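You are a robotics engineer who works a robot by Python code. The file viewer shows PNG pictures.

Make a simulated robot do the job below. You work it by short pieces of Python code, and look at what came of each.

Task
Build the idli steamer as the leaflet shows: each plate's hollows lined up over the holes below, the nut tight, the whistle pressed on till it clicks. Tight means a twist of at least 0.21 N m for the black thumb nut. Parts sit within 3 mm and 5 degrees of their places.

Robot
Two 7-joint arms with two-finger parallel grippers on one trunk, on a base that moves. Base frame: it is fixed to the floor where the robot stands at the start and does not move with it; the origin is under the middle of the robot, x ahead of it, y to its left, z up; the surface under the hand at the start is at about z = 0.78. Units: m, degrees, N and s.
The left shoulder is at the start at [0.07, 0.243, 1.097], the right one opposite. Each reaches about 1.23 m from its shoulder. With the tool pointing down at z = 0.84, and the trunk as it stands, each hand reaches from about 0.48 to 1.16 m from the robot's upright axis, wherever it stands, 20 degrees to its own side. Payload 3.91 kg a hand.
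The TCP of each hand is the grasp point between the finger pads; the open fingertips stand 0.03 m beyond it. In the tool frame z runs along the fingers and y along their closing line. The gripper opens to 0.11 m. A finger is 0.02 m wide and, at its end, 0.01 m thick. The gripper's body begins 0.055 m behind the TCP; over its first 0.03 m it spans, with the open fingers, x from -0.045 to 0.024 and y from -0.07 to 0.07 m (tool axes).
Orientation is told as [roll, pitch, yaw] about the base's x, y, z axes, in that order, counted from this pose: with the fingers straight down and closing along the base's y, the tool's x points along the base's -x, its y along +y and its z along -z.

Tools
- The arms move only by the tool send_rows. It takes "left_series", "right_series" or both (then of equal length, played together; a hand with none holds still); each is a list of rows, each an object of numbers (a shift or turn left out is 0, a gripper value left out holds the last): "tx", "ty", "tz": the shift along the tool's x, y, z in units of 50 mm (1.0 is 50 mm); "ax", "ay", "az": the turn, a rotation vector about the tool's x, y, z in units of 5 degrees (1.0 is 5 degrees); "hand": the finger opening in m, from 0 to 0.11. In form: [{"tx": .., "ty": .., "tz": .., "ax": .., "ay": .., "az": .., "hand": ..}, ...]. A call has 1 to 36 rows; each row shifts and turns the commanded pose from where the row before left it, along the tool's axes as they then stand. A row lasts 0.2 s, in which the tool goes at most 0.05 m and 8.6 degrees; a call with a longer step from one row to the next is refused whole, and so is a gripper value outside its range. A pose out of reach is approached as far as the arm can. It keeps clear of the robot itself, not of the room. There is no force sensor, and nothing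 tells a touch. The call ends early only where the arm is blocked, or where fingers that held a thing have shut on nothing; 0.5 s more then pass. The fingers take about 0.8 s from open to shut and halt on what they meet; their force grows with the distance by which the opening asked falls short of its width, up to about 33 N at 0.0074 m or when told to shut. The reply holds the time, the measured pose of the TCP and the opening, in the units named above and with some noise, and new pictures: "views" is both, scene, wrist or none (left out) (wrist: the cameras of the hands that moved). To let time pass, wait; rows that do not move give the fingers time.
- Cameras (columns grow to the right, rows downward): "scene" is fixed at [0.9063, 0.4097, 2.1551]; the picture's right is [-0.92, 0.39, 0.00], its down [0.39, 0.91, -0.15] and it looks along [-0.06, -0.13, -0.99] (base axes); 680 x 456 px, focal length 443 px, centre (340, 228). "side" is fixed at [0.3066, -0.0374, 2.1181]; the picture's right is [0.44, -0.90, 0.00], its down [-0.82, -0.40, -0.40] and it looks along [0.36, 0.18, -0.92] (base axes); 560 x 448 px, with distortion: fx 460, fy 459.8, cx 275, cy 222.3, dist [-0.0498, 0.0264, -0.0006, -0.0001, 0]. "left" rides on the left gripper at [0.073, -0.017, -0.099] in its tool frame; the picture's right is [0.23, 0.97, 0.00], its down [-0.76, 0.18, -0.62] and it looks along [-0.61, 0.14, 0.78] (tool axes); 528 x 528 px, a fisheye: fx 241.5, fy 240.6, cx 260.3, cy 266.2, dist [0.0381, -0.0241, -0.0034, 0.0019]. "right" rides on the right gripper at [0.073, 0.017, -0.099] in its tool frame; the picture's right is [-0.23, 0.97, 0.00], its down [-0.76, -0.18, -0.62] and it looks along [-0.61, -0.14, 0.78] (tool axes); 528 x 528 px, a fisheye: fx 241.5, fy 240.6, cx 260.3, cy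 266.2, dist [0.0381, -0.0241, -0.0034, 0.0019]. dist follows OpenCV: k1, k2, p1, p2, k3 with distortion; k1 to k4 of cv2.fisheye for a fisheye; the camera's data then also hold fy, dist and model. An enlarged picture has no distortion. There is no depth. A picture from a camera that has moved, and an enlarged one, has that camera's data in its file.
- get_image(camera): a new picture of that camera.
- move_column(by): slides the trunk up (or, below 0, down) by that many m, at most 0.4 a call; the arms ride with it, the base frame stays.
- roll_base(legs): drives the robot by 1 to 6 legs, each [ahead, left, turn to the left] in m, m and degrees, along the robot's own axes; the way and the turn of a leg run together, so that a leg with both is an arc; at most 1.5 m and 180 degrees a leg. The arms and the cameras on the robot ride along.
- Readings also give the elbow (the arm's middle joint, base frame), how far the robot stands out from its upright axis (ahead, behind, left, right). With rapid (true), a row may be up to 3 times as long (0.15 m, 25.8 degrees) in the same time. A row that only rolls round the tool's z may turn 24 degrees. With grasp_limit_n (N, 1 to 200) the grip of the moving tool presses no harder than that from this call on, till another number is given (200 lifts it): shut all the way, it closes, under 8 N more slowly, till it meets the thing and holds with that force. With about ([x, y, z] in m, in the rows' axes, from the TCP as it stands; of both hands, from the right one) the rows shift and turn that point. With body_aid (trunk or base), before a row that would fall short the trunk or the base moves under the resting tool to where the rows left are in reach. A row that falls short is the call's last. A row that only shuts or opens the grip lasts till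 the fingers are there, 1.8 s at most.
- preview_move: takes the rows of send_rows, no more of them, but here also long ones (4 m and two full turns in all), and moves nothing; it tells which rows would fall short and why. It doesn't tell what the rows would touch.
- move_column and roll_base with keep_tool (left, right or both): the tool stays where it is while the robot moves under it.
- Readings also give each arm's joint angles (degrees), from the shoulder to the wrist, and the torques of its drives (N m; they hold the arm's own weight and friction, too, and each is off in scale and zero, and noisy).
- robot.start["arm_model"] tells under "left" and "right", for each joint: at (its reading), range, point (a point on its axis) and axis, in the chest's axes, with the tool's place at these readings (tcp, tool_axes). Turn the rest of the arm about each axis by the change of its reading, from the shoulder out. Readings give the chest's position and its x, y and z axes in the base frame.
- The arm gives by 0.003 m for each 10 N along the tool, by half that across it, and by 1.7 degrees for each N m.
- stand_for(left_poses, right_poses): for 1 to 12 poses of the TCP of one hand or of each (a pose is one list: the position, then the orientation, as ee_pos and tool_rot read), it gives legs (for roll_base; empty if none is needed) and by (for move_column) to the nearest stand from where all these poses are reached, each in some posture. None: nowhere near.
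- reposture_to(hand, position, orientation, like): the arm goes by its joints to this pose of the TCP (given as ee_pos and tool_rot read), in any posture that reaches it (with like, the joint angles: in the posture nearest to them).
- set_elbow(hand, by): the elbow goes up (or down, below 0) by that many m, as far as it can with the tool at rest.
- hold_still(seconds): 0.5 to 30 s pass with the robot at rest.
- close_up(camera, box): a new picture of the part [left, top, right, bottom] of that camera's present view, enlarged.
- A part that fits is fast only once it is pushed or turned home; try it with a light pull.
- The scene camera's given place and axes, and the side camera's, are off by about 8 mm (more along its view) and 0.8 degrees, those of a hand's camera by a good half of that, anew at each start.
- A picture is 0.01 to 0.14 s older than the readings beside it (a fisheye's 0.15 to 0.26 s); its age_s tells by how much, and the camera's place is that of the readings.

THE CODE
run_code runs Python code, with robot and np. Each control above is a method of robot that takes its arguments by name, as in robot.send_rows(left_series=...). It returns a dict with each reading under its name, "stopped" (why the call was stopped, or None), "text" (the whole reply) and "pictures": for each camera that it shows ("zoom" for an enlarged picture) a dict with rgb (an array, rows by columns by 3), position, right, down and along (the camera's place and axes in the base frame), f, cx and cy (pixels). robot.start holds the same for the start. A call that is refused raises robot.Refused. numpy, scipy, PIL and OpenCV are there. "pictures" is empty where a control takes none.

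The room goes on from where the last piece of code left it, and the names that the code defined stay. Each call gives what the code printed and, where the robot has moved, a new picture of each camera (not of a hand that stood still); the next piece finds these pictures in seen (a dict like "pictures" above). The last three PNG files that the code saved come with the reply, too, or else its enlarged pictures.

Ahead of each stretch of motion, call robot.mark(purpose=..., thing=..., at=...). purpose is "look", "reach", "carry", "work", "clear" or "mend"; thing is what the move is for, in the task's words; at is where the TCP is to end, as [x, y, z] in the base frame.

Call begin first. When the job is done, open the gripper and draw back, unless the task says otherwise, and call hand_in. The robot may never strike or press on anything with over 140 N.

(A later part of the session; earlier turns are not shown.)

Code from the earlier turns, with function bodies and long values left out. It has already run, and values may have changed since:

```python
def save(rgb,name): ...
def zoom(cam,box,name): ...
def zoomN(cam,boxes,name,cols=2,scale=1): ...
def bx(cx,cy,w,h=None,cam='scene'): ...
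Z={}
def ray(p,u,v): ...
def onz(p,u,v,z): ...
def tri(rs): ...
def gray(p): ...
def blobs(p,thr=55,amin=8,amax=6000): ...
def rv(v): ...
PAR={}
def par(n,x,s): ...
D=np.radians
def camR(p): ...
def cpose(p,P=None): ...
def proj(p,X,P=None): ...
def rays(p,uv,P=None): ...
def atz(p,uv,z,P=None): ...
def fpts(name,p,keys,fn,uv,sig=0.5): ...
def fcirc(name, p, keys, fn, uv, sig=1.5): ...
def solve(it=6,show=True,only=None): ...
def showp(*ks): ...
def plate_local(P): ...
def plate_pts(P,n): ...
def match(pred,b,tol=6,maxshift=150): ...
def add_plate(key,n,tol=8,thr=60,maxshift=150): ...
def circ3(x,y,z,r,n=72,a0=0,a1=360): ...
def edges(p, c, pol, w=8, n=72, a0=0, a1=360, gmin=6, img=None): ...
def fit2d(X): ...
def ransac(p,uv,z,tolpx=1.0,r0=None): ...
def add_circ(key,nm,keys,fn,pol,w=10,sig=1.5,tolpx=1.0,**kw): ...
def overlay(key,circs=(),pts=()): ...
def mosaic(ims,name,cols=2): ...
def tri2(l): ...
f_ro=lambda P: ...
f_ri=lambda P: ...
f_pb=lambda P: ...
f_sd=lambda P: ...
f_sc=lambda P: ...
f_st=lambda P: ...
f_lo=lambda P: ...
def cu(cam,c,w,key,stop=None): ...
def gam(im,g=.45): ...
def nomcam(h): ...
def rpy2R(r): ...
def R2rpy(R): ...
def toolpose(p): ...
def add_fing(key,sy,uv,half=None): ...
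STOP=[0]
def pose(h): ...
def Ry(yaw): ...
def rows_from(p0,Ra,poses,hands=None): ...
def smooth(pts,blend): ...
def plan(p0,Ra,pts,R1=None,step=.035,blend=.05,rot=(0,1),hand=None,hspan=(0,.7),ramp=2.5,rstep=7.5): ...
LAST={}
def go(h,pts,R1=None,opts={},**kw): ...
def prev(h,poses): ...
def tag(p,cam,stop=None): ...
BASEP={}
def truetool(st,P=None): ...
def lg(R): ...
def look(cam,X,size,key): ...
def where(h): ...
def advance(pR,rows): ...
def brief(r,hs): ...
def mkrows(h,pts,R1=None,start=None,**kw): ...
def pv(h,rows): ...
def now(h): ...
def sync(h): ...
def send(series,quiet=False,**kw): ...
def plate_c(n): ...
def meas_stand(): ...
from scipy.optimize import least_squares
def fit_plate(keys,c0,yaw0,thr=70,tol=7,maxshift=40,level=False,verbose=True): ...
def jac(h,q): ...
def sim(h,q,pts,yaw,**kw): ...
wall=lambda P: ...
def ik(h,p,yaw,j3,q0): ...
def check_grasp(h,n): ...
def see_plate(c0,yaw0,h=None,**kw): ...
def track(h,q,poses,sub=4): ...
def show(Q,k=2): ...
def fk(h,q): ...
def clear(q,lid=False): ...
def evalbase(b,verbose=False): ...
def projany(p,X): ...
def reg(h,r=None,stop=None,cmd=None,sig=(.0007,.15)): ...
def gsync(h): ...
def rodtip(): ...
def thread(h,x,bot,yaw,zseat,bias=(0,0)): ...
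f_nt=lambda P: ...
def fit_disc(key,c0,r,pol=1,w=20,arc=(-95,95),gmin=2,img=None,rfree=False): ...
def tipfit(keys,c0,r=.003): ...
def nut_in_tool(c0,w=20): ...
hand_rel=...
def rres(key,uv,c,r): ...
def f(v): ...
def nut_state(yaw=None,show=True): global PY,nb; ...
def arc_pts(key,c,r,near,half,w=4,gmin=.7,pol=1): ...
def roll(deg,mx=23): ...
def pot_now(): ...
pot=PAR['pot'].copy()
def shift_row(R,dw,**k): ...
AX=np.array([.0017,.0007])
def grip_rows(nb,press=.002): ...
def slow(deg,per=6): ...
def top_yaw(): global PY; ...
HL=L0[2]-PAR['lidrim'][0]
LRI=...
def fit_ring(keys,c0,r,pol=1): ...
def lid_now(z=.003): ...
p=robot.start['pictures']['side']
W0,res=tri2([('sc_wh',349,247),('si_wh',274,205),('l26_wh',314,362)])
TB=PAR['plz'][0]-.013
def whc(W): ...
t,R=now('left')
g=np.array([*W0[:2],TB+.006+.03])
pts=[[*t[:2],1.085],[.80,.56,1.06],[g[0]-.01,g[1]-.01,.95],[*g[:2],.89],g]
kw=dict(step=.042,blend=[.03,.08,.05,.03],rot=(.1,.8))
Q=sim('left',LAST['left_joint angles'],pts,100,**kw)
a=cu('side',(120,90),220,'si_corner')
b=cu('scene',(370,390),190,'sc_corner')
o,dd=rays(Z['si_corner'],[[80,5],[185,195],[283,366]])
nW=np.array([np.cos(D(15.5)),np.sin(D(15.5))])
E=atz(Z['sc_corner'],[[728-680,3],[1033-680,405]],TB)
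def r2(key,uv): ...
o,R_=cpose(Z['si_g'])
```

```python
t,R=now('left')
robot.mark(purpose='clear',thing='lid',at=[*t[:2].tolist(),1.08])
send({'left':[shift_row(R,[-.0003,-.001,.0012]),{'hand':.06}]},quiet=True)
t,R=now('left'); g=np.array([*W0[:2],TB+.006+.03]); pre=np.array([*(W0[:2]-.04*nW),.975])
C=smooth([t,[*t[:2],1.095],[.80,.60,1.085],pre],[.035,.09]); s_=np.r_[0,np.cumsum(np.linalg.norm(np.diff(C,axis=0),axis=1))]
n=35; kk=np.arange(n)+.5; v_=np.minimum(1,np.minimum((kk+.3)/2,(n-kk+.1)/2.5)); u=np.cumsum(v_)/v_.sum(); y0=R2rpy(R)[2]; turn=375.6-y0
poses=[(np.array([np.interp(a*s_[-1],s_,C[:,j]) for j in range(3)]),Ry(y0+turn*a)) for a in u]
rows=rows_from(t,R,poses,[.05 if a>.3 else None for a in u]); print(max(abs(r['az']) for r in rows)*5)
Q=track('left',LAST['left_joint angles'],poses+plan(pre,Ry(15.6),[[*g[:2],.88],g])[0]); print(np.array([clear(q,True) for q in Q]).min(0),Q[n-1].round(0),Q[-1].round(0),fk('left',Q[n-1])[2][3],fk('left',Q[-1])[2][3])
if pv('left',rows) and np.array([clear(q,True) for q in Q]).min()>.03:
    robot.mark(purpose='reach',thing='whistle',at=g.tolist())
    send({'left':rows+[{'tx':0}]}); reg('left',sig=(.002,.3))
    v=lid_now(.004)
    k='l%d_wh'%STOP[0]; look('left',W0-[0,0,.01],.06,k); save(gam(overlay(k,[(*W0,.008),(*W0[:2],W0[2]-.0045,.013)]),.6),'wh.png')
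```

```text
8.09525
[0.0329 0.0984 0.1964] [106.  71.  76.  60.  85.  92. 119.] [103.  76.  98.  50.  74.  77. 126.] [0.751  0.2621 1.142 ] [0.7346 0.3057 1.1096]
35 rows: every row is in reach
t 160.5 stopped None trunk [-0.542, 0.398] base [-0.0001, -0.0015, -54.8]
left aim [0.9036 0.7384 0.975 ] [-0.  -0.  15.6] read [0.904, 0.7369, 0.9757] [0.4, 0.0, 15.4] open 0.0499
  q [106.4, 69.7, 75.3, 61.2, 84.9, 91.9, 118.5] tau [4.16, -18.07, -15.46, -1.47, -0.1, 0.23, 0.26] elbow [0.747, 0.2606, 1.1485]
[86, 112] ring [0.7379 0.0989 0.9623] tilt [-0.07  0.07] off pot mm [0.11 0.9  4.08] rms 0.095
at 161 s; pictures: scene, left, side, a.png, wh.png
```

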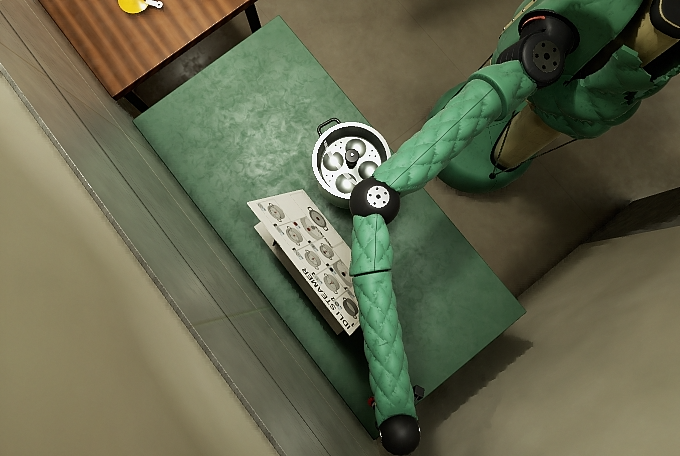

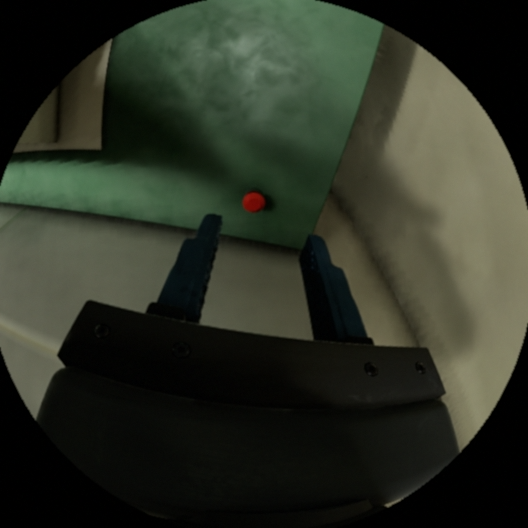

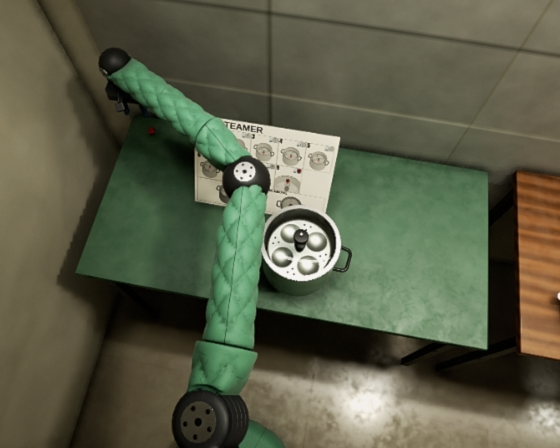

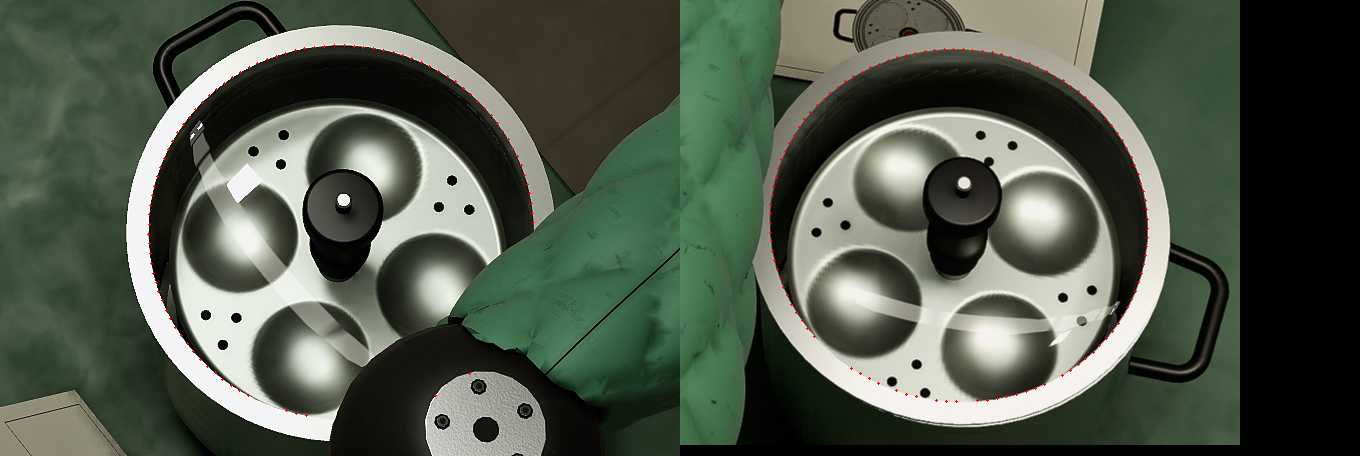

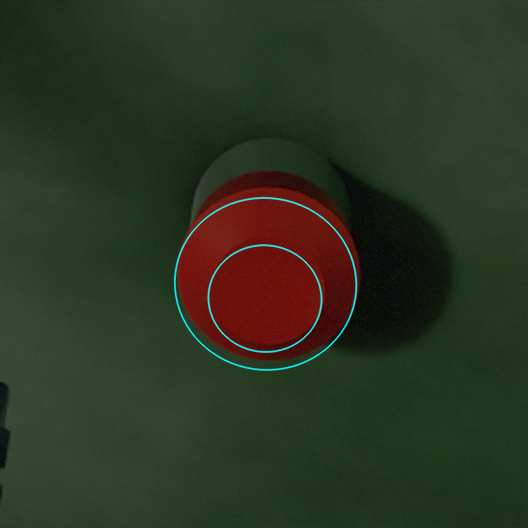

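```python
PIPE,_=tipfit(['sc%d_l'%STOP[0],'si%d_l'%STOP[0]],v[:3]+[0,0,HL]); print('pipe',PIPE,_)
def red(p): im=p['rgb'].astype(np.float32); return im[...,0]-im[...,1]
uv=edges(Z[k],(*W0[:2],W0[2]-.0045,.013),-1,16,n=60,a0=15-85,a1=15+85,gmin=2,img=red(Z[k])); uv,cc,WR=ransac(Z[k],uv,W0[2]-.0045,1.,.013)
tt,RR=truetool(Z[k]['stop']); t,R=now('left'); print(cc,WR,tt,t)
g=np.array([*(t[:2]+cc-(tt+RR@[*AX,0])[:2]),TB+.006+.03]); print(g)
rows=mkrows('left',[[*g[:2],.885],g],Ry(15.6),step=.028,blend=.04)
Q=sim('left',LAST['left_joint angles'],[[*g[:2],.885],g],15.6); print(np.array([clear(q,True) for q in Q]).min(0))
if pv('left',rows) and np.linalg.norm(g[:2]-W0[:2])<.005:
    send({'left':rows+[{'tx':0}]}); reg('left',sig=(.002,.3))
    k='l%d_wh'%STOP[0]; look('left',W0-[0,0,.01],.065,k); save(gam(overlay(k,[(*W0,.008),(*W0[:2],W0[2]-.0045,.013)]),.6),'wh.png')
```

```text
sc67_l 24 [0.738  0.0991] 0.0031
si67_l 24 [0.7377 0.0988] 0.0031
pipe [0.7379 0.0989 1.0134] [2.5811475879630793e-05, 2.5811475879417965e-05]
[0.9406 0.7488] 0.01305091777834185 [0.9035 0.7373 0.9767] [0.9036 0.7384 0.975 ]
[0.9425 0.7497 0.8148]
[0.0334 0.1084 0.1962]
9 rows: every row is in reach
t 162.8 stopped None trunk [-0.542, 0.398] base [-0.0001, -0.0015, -54.8]
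left aim [0.9425 0.7497 0.8148] [-0.  -0.  15.6] read [0.9418, 0.7497, 0.8152] [0.4, 0.0, 15.4] open 0.0499
  q [103.4, 75.3, 97.1, 51.0, 74.6, 76.5, 125.9] tau [1.67, -13.32, -12.57, -3.99, -0.09, 0.2, 0.16] elbow [0.7335, 0.3086, 1.1148]
at 163 s; pictures: scene, left, side, wh.png
```

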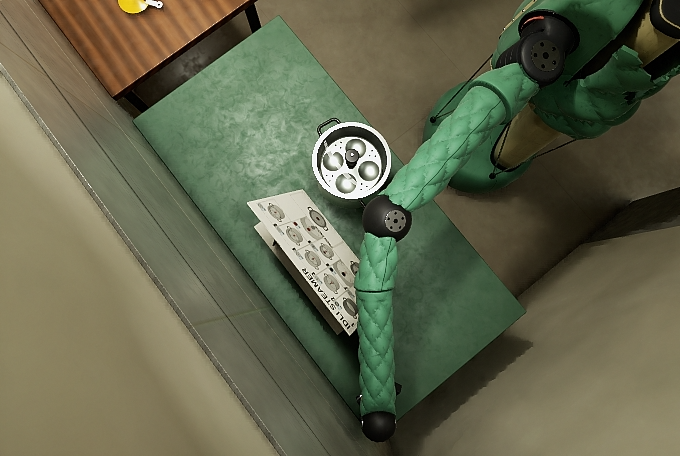

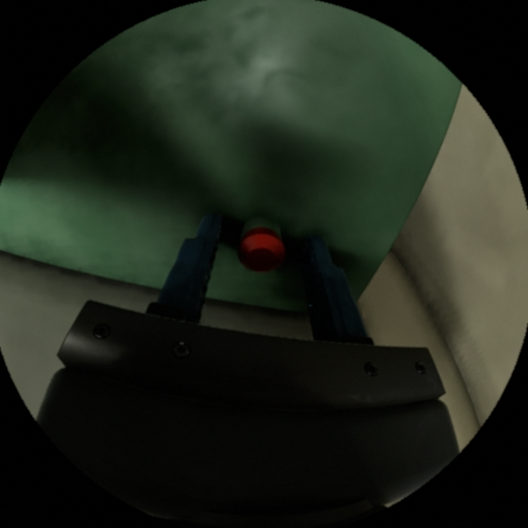

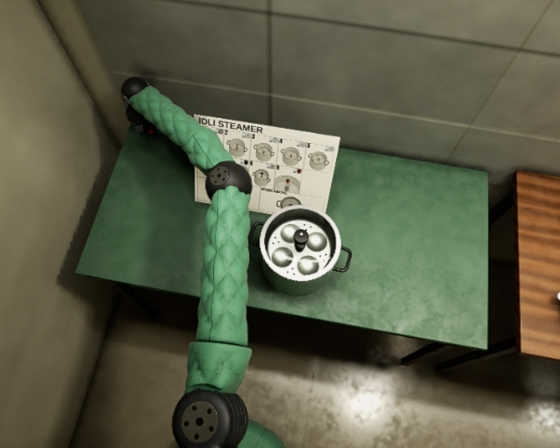

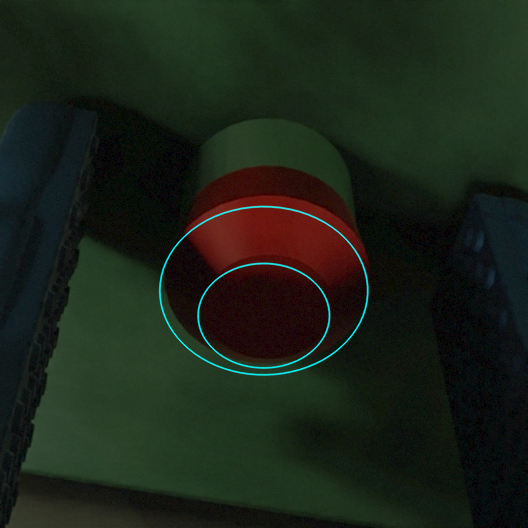

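```python
send({'left':[{'hand':0}]}); t,R=now('left')
tg=np.array([PIPE[0]+.0008,PIPE[1]-.001,PIPE[2]+.037+.004])
pts=[[*t[:2],.86],[*(W0[:2]-.05*nW),.99],[.80,.58,1.095],[*tg[:2],1.105],tg]; kw=dict(step=.04,blend=[.03,.06,.08,.035],ramp=3)
Q=sim('left',LAST['left_joint angles'],pts,15.6,**kw); print(np.array([clear(q,True) for q in Q]).min(0),Q[-1].round(0))
R1=rpy2R([.25,0,15.6]); rows=mkrows('left',pts,R1,**kw)
if .022<LAST['left_opening']<.028 and pv('left',rows):
    robot.mark(purpose='carry',thing='whistle',at=[*PIPE[:2].tolist(),1.04])
    send({'left':rows+[{'tx':0}]}); reg('left',sig=(.002,.3))
    s=STOP[0]; tt,RR=truetool('st_left_%d'%s); W=tt+RR@[*AX,.0105]
    look('left',W-[0,0,.022],.085,'l%d_wh'%s); look('side',W,.05,'si%d_wh'%s); look('scene',W,.05,'sc%d_wh'%s)
    mosaic([gam(overlay(kk%s,[(*W,.008),(*W[:2],W[2]-.0045,.013),(*W[:2],W[2]-.026,.012)] if kk[0]=='l' else []),.6) for kk in ['l%d_wh','si%d_wh','sc%d_wh']],'wh2.png')
```

```text
t 163.9 stopped None trunk [-0.542, 0.398] base [-0.0001, -0.0015, -54.8]
left aim [0.9425 0.7497 0.8148] [-0.  -0.  15.6] read [0.9416, 0.7502, 0.8153] [0.0, -0.2, 15.9] open 0.0239
  q [103.6, 75.4, 97.0, 51.1, 74.9, 76.5, 126.2] tau [2.26, -15.29, -12.71, -3.31, -0.24, 0.21, -0.15] elbow [0.7335, 0.3086, 1.1148]
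[0.0333 0.0953 0.1971] [ 95.  -3.  73. 129.  76. 100. 122.]
26 rows: every row is in reach
t 170.2 stopped None trunk [-0.542, 0.398] base [-0.0001, -0.0015, -54.8]
left aim [0.7387 0.0979 1.0544] [ 0.25 -0.   15.6 ] read [0.7408, 0.0986, 1.0557] [0.2, 0.2, 15.9] open 0.0239
  q [96.9, -3.0, 74.6, 128.7, 74.9, 98.1, 123.2] tau [44.12, -0.62, -13.89, -2.68, -0.05, 0.1, 0.21] elbow [0.5524, -0.3487, 1.1725]
at 170 s; pictures: scene, left, side, wh2.png
```

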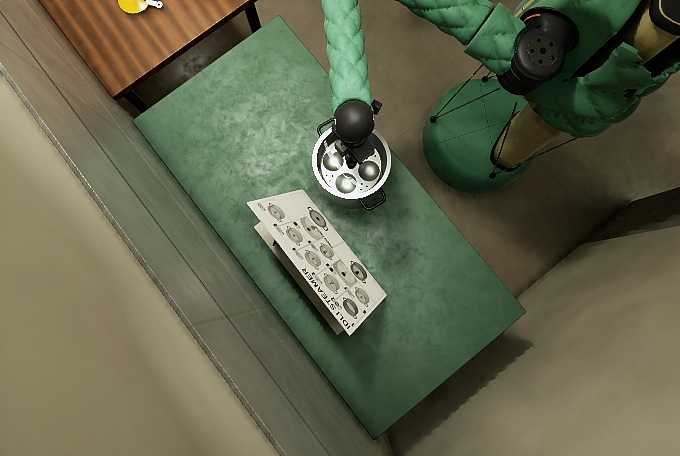

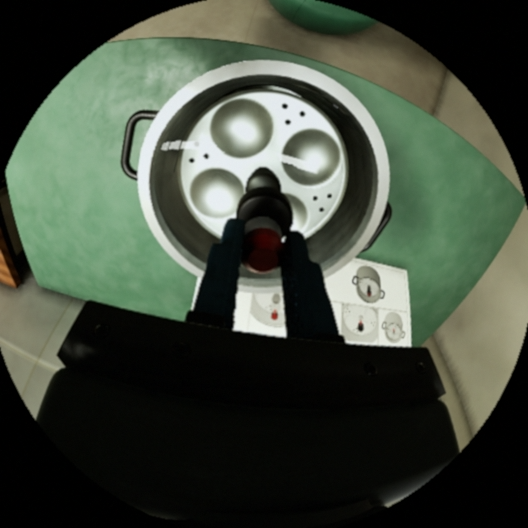

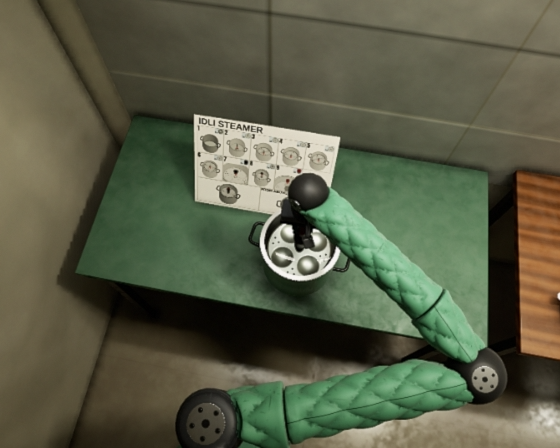

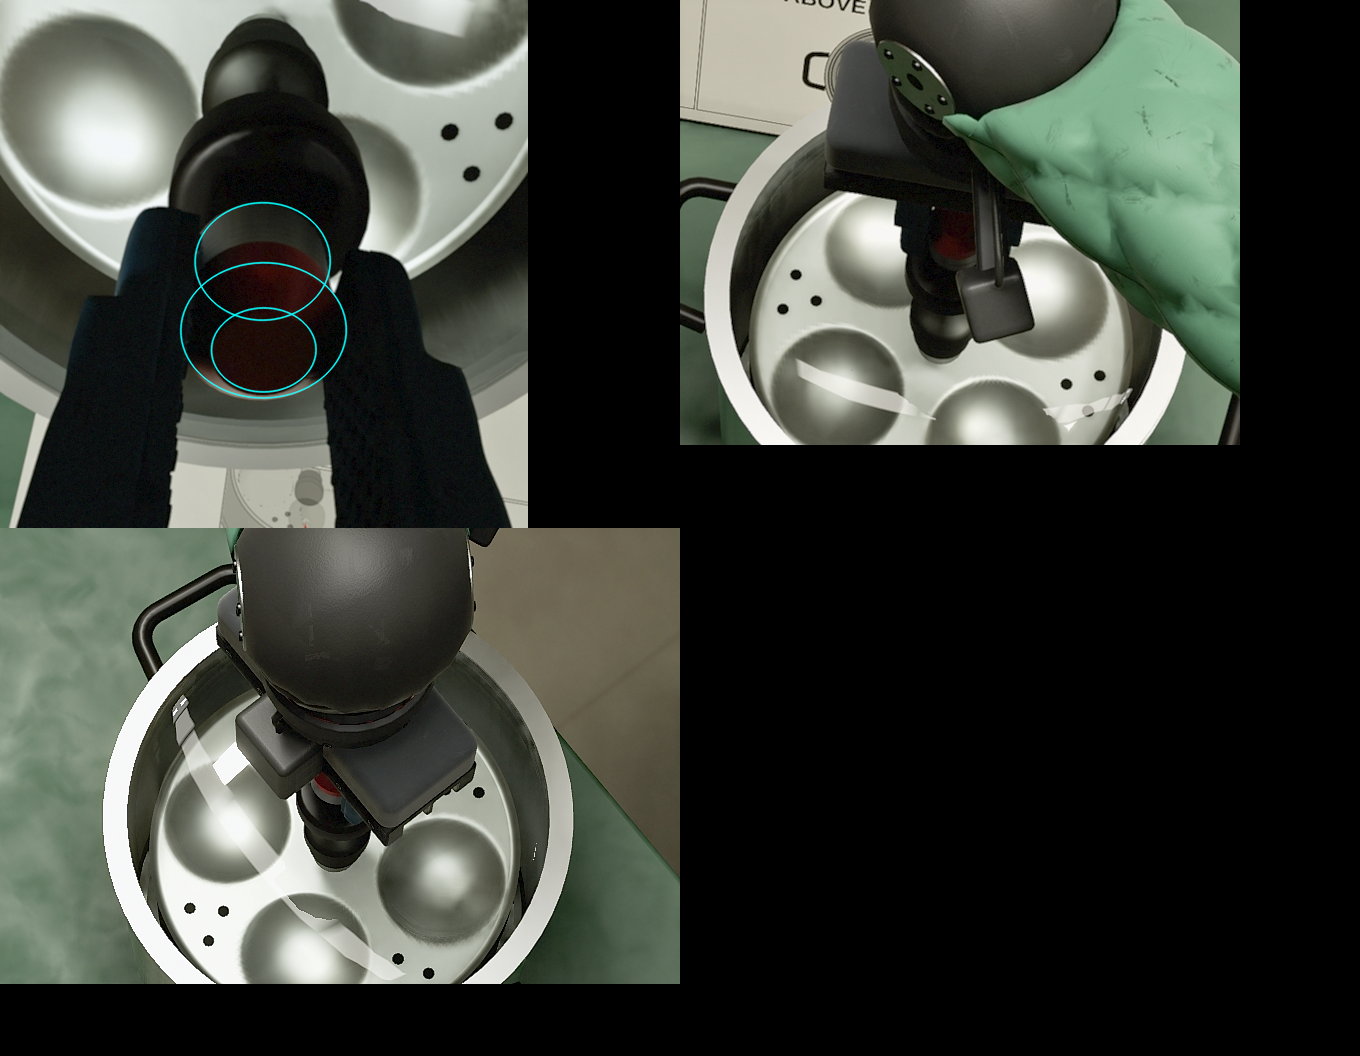

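```python
def arcs(key,c,r,near,half,w,pol,img,gmin=.5):
    p=Z[key]; o,_=cpose(p); az=np.degrees(np.arctan2(c[1]-o[1],c[0]-o[0]))+(180 if near else 0)
    uv=edges(p,(*c,r),pol,w,n=40,a0=az-half,a1=az+half,gmin=gmin,img=img); return ransac(p,uv,c[2],1.0,r)[0]
dz=lambda h:np.array([0,0,-h])
# shape from the two table pictures
obs=[]; c0={'l26_wh':W0+[.0003,.0002,-.0045],'l68_wh':W0+[-.0019,0,-.0045]}
for kk,c in c0.items():
    p=Z[kk]; rd=red(p)
    obs.append((kk,0,arcs(kk,c,.013,True,60,7,-1,p['rgb'][...,0].astype(np.float32))))
    obs.append((kk,1,arcs(kk,c+dz(.008),.013,True,60,7,-1,rd)))
    obs.append((kk,2,arcs(kk,c+dz(.0215),.0125,True,50,7,0,gray(p),.3)))
obs.append(('l68_wh',0,arcs('l68_wh',c0['l68_wh'],.013,False,80,6,1,Z['l68_wh']['rgb'][...,1].astype(np.float32),.3)))
def f(v):
    C={'l26_wh':np.r_[v[:2],W0[2]-.0045],'l68_wh':v[2:5]}; S=[(0,.013),(v[5],.013),(v[6],v[7])]
    return np.concatenate([rres(kk,uv,C[kk]+dz(S[i][0]),S[i][1]) for kk,i,uv in obs])
sol=least_squares(f,[*c0['l26_wh'][:2],*c0['l68_wh'],.008,.0215,.0125],x_scale=.001); print(sol.x,np.sqrt(np.mean(sol.fun**2))); H1,H2,RB=sol.x[5:]
tt,RR=truetool(Z['l68_wh']['stop']); wb=RR.T@(sol.x[2:5]-tt); print('shoulder in tool before grip',wb)
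def wh_state(name='wh3.png'):
    global wb
    s=STOP[0]
    if 'st_left_%d'%s not in BASEP: reg('left',sig=(.002,.3))
    tt,RR=truetool('st_left_%d'%s); c=tt+RR@wb; k='l%d_w'%s; look('left',c-[0,0,.014],.065,k); p=Z[k]
    for w in (9,4):
        u0=arcs(k,c,.013,False,50,w,-1,red(p),.2); u1=arcs(k,c+dz(H1),.013,True,55,w,-1,red(p),.3); u2=arcs(k,c+dz(H2),RB,True,50,w,-1,gray(p),.15)
        so=least_squares(lambda v:np.r_[rres(k,u0,v,.013)*.3,rres(k,u1,v+dz(H1),.013),rres(k,u2,v+dz(H2),RB),(v[2]-(tt+RR@wb)[2])*300],c,x_scale=.001); c=so.x
    k2='l%d_rim'%s; look('left',[*PIPE[:2],PIPE[2]-HL],.2,k2); cr,n=fit_disc(k2,PIPE-[0,0,HL],LRI,pol=1,w=10,arc=(-180,180),gmin=3)
    pipe=cr+[0,0,.0512]; e=c+dz(H2)-pipe; print('in tool',RR.T@(c-tt),'rms',np.sqrt(np.mean(so.fun**2)).round(3),n,'bottom-pipe mm',(e*1e3).round(2),'(rigid)',((tt+RR@wb+dz(H2)-pipe)*1e3).round(2),'true-aim',((tt+PIPE-pipe-now('left')[0])*1e3).round(2))
    mosaic([gam(overlay(k,[(*c,.013),(*(c+dz(H2)),RB)]),.5),overlay(k2)],name); return e,RR.T@(c-tt)
e,wb2=wh_state()
kp,y,Q=hand_rel(6.65); print('plate corr',np.array([.7378,.0984,.9016])-y[:3], truetool(Z[kp]['stop'])[0]-now('left')[0])
```

```text
[0.9419 0.749  0.9419 0.7497 0.798  0.0081 0.0216 0.0124] 0.16588331465636774
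shoulder in tool before grip [0.0002 0.0002 0.0165]
in tool [0.0005 0.0002 0.0157] rms 0.145 47 bottom-pipe mm [ 2.07 -1.36  4.48] (rigid) [ 2.33 -1.36  3.61] true-aim [ 1.86 -0.49  0.73]
plate [('l70_p', 8)] c [0.7381 0.0983 0.9012] tilt [0.   0.05] yaw 6.76 rms 0.021
plate corr [-0.0003  0.0001  0.0004] [ 0.0024 -0.0003  0.0008]
at 170 s; pictures: wh3.png
```

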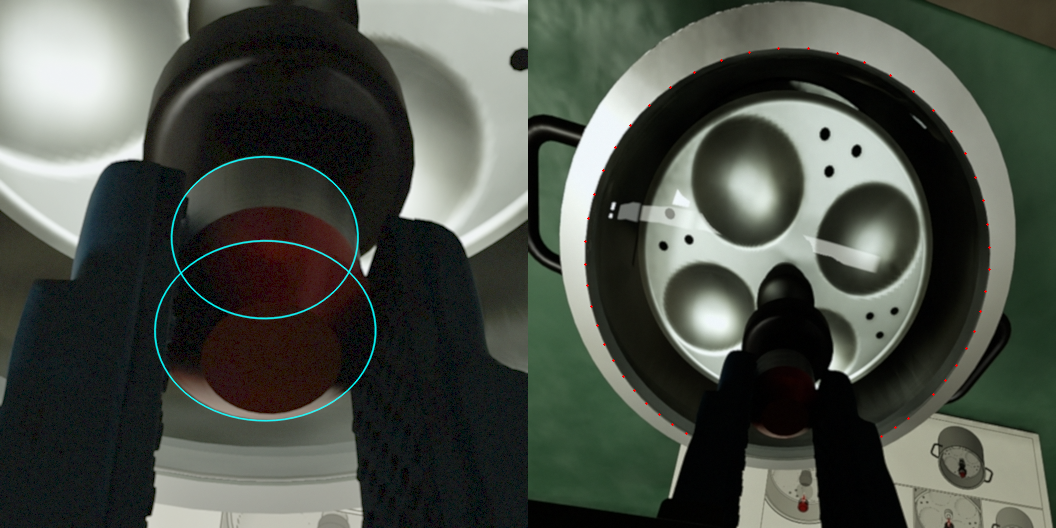

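```python
wb=np.array([.0006,.0002,.0156]); t,R=now('left'); d=np.array([-.002,.0012])
send({'left':mkrows('left',[t+[*d,-.0025],t+[*d,-.009]],R,step=.004,blend=.001,ramp=1.5)+[{'tx':0}]})
e,wb2=wh_state('wh4.png')
```

```text
t 171.4 stopped None trunk [-0.542, 0.398] base [-0.0001, -0.0015, -54.8]
left aim [0.7367 0.0991 1.0454] [ 0.25 -0.   15.6 ] read [0.7373, 0.0992, 1.0467] [0.1, 0.2, 15.9] open 0.0239
  q [96.4, -3.0, 75.3, 129.3, 75.7, 97.8, 122.8] tau [43.35, -0.33, -14.13, -2.73, -0.12, 0.16, 0.1] elbow [0.5535, -0.355, 1.165]
in tool [0.0004 0.0002 0.0158] rms 0.125 44 bottom-pipe mm [ 0.25  0.62 -4.57] (rigid) [ 0.06  0.53 -4.41] true-aim [1.94 0.24 0.78]
at 171 s; pictures: scene, left, side, wh4.png
```

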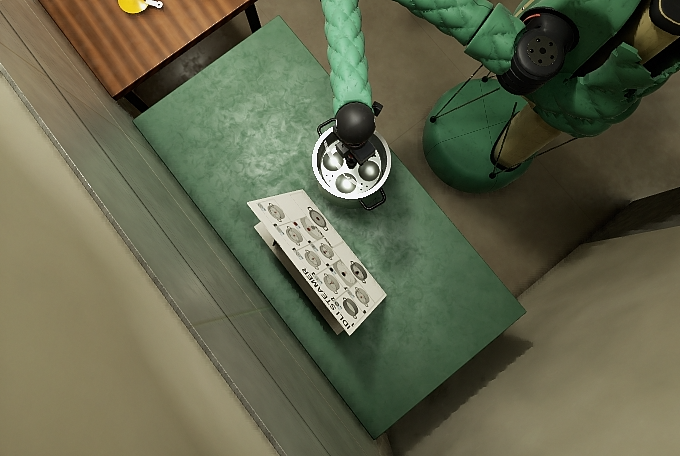

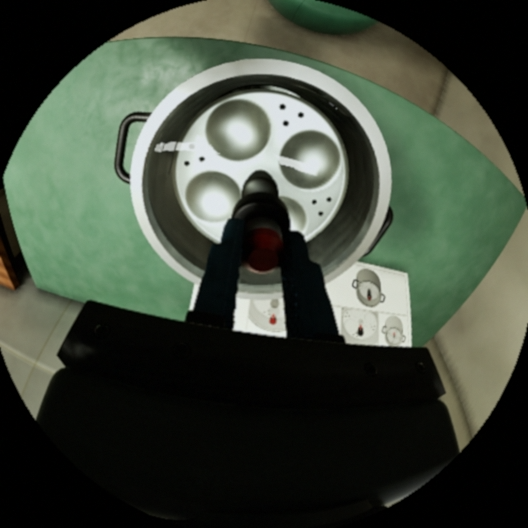

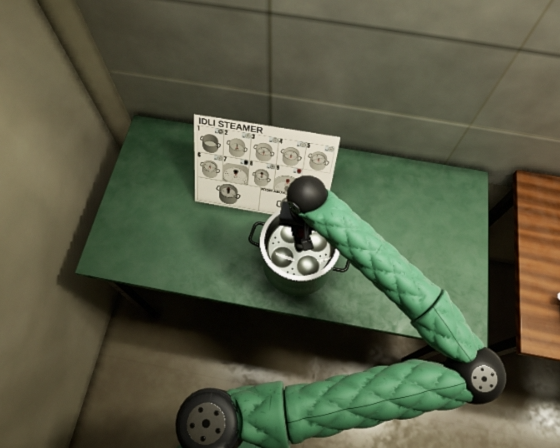

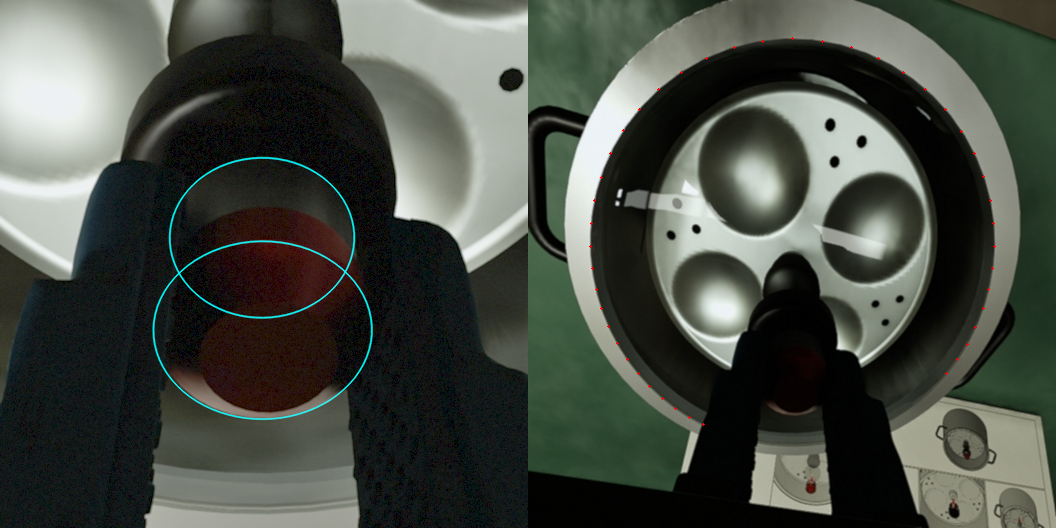

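```python
robot.mark(purpose='work',thing='whistle',at=[*PIPE[:2].tolist(),1.038])
t,R=now('left')
send({'left':mkrows('left',[t+[0,-.0004,-.0135]],R,step=.003,ramp=1.5)+[{'tx':0},{'tx':0}]})
e,wb2=wh_state('wh5.png')
```

```text
t 173.1 stopped None trunk [-0.542, 0.398] base [-0.0001, -0.0015, -54.8]
left aim [0.7367 0.0987 1.0319] [ 0.25 -0.   15.6 ] read [0.7379, 0.099, 1.0379] [0.7, -0.1, 15.8] open 0.0239
  q [96.0, -3.3, 76.2, 129.4, 76.5, 96.8, 123.0] tau [40.12, 0.76, -8.38, -1.72, -0.57, 0.41, 0.08] elbow [0.5511, -0.3565, 1.1631]
in tool [0.0001 0.0007 0.016 ] rms 0.137 44 bottom-pipe mm [  1.03   0.32 -12.42] (rigid) [  0.72  -0.29 -11.98] true-aim [ 2.58 -0.31  6.7 ]
at 173 s; pictures: scene, left, side, wh5.png
```

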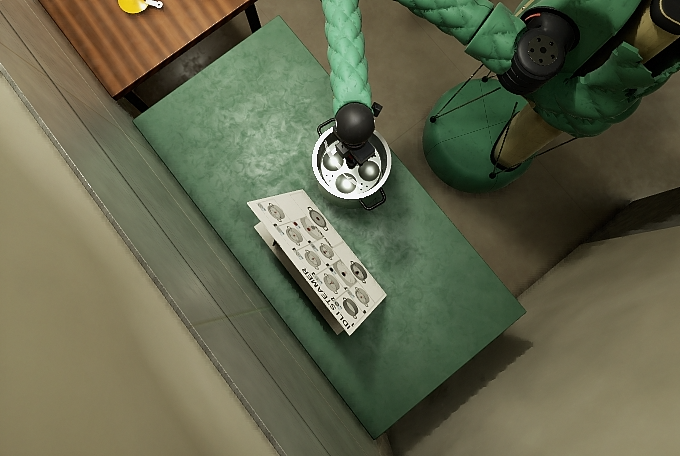

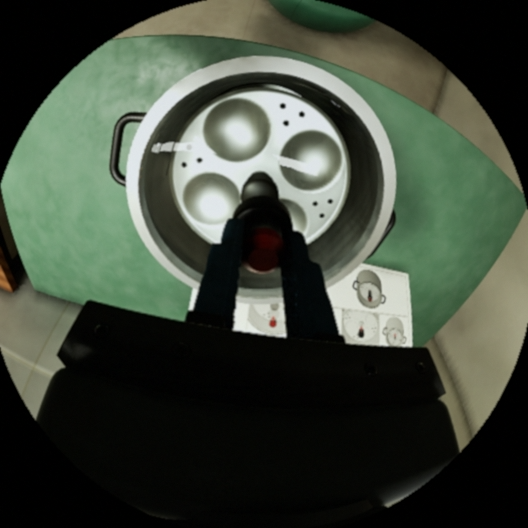

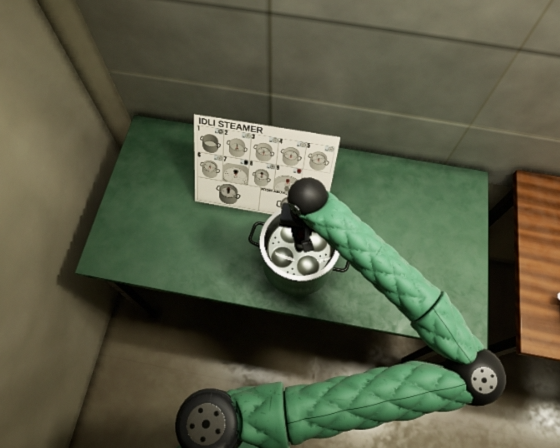

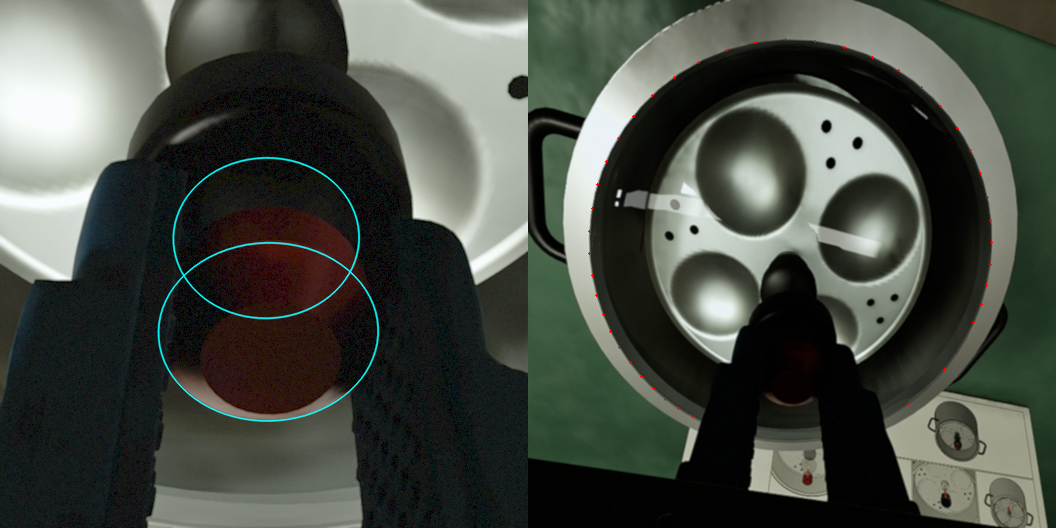

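```python
t,R=now('left')
send({'left':mkrows('left',[t+[0,0,.009]],R,step=.003,ramp=1.2)+[{'tx':0},{'tx':0}]})
e,wb2=wh_state('wh6.png'); v=lid_now(.006)
```

```text
t 174.4 stopped None trunk [-0.542, 0.398] base [-0.0001, -0.0015, -54.8]
left aim [0.7367 0.0987 1.0409] [ 0.25 -0.   15.6 ] read [0.7388, 0.0975, 1.0412] [0.4, 0.3, 15.9] open 0.0238
  q [96.1, -3.3, 76.0, 129.5, 76.1, 97.1, 122.9] tau [45.63, 0.33, -16.44, -3.56, 0.08, 0.23, 0.14] elbow [0.5536, -0.3577, 1.1673]
in tool [-0.0003  0.0007  0.0166] rms 0.13 45 bottom-pipe mm [  1.1    1.26 -13.01] (rigid) [  0.4    0.49 -12.01] true-aim [ 2.29  0.55 -2.33]
[90, 68] ring [0.7375 0.0989 0.9632] tilt [-0.53 -0.04] off pot mm [-0.31  0.85  4.89] rms 0.105
at 174 s; pictures: scene, side, wh6.png, a.png
```

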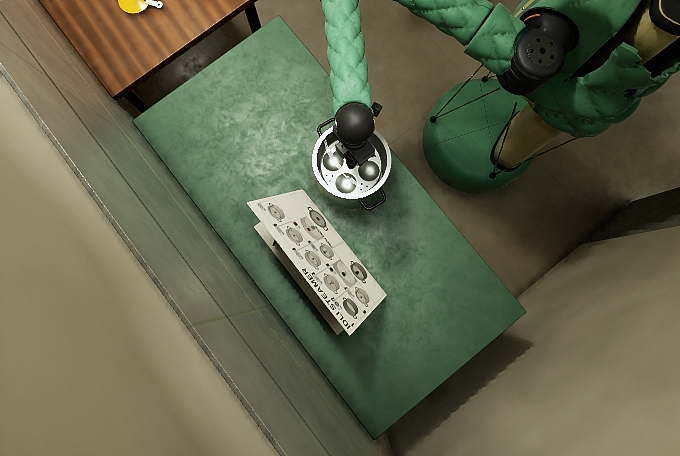

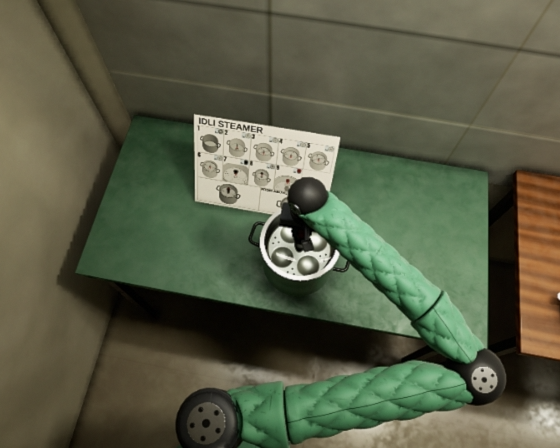

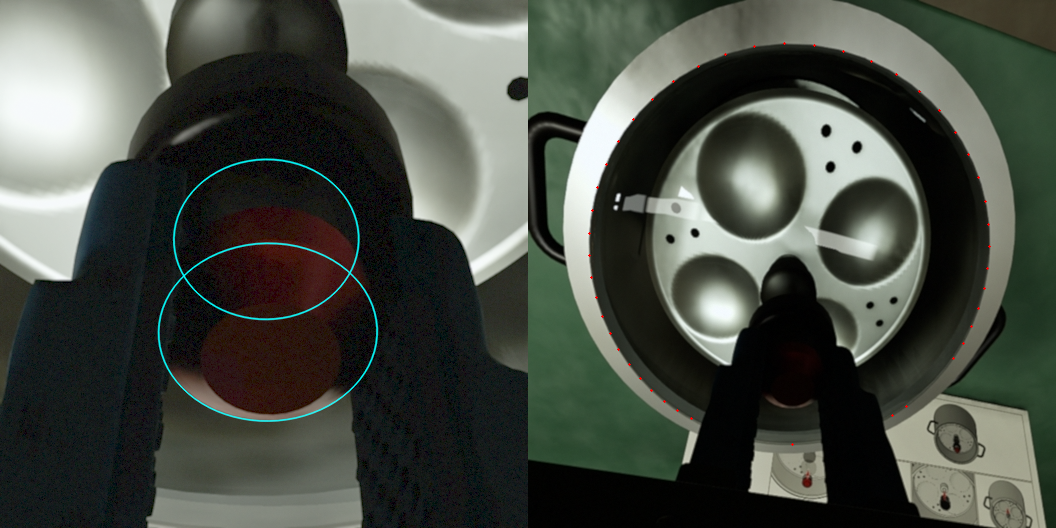

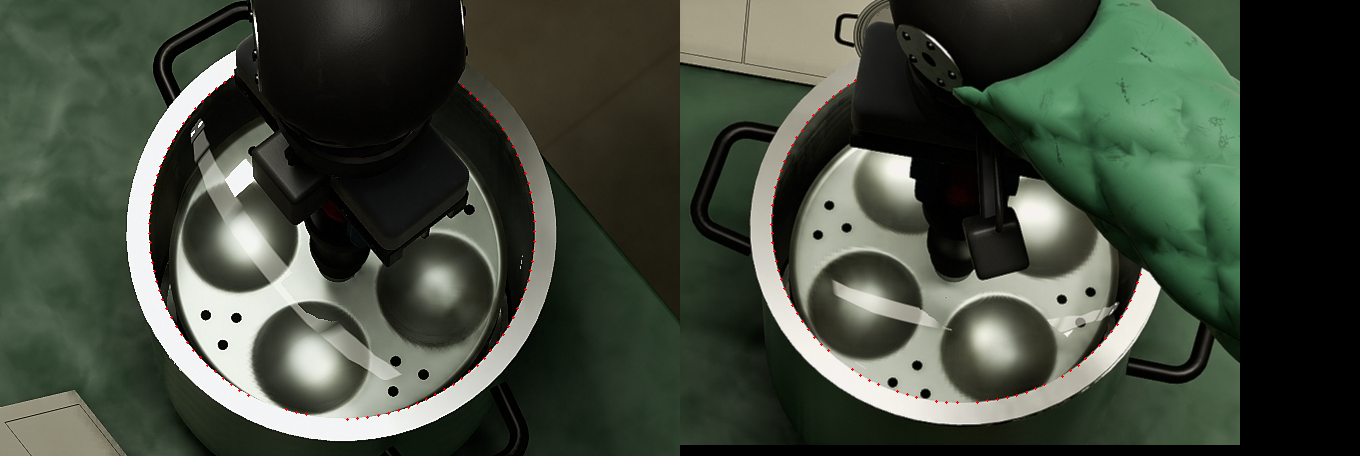

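```python
t,R=now('left')
send({'left':[shift_row(R,[0,-.0002,-.0015]),shift_row(R,[0,-.0002,-.0015]),{'tx':0}]},quiet=True)
t,R=now('left'); end=np.array([.66,.27,1.15])
rows=[{'hand':.06}]+mkrows('left',[[*t[:2],1.125],end],Ry(15.6),step=.04,blend=.04)
if pv('left',rows):
    robot.mark(purpose='clear',thing='whistle',at=end.tolist())
    send({'left':rows})
v=lid_now(.004); s=STOP[0]
ks=['sc%d_l'%s,'si%d_l'%s]; fit_plate(ks,[*pot,.9016],6.65)
Wt=v[:3]+[0,0,.0512-.012+.0261]
a=cu('scene',(320,260),240,'sc_lf2')
mosaic([overlay(kk,[(*Wt,.008)]) for kk in ks]+[a['rgb'],Z['sc_lf']['rgb']],'final.png')
```

```text
10 rows: every row is in reach
t 178.8 stopped None trunk [-0.542, 0.398] base [-0.0001, -0.0015, -54.8]
left aim [0.66 0.27 1.15] [ 0.  -0.  15.6] read [0.6609, 0.2687, 1.1505] [0.3, 0.0, 15.7] open 0.06
  q [114.2, 11.5, 64.7, 128.4, 59.4, 90.0, 105.4] tau [33.38, -7.62, -13.3, -5.84, -0.19, 0.25, 0.12] elbow [0.6245, -0.2227, 1.3255]
[114, 51] ring [0.7372 0.0989 0.9623] tilt [-0.05  0.06] off pot mm [-0.61  0.9   4.01] rms 0.109
plate [('sc75_l', 12), ('si75_l', 8)] c [0.7378 0.0984 0.9016] tilt [-0.03  0.04] yaw 6.66 rms 0.051
at 179 s; pictures: scene, left, side, a.png, final.png
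```

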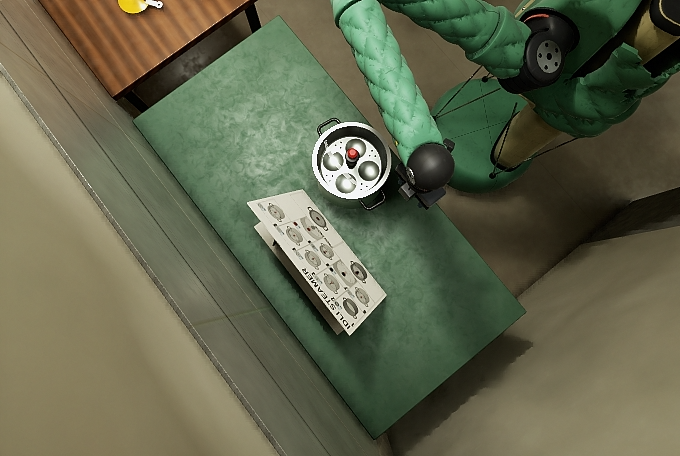

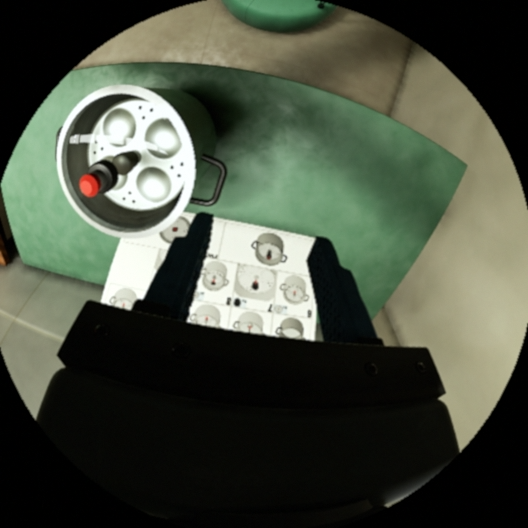

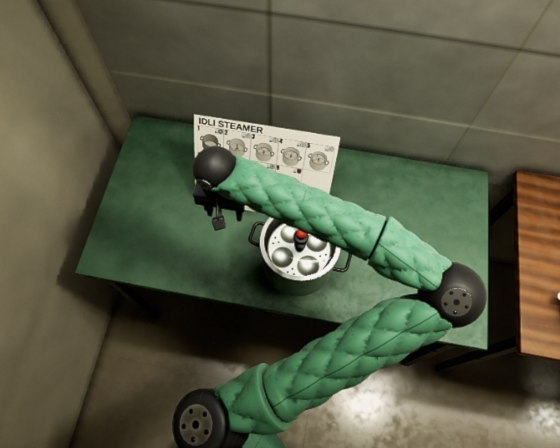

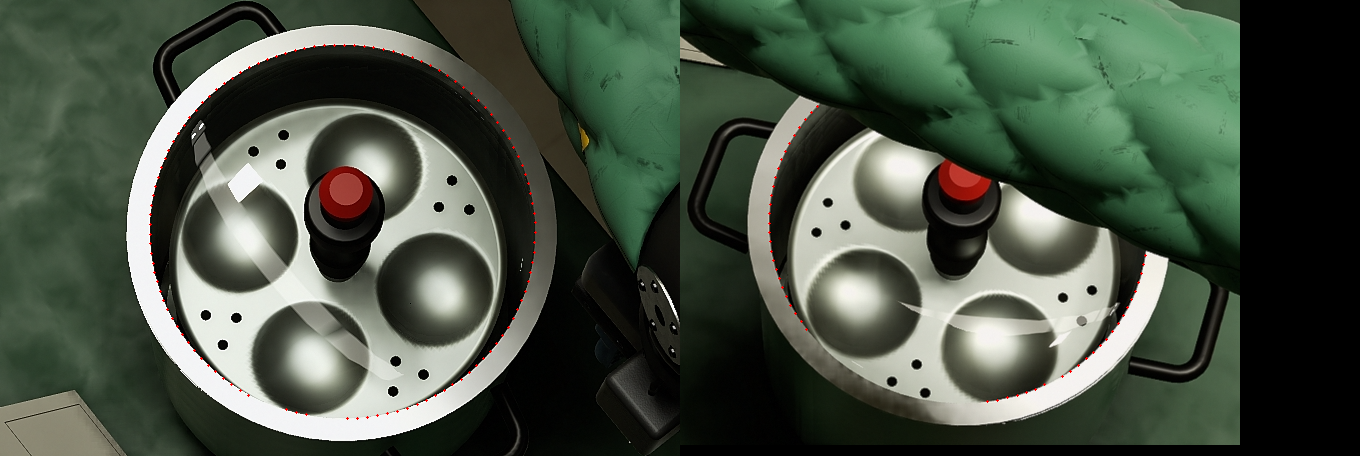

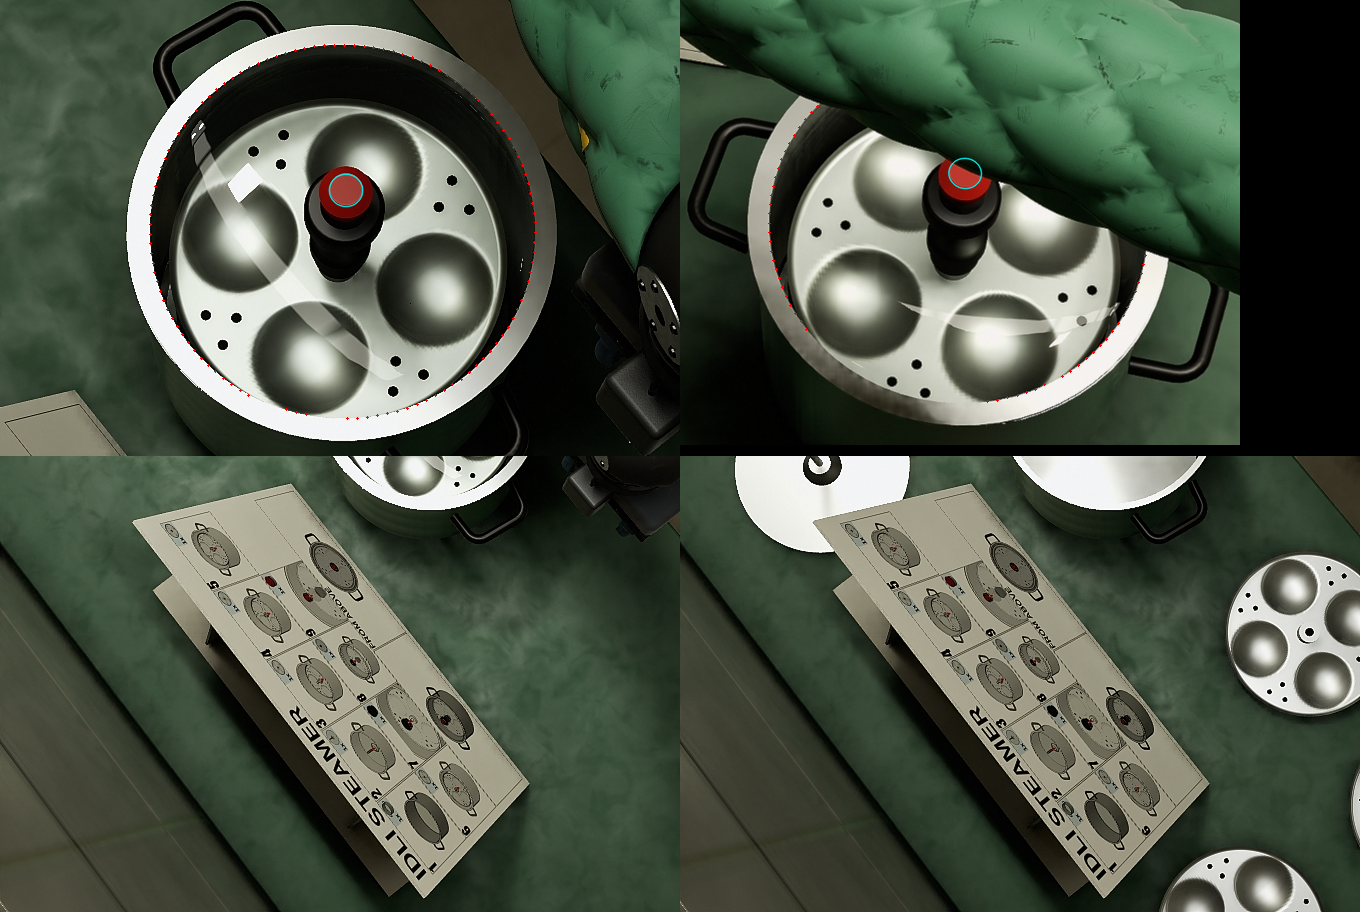

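Request:
hand_in()

```text
Handed in.
```

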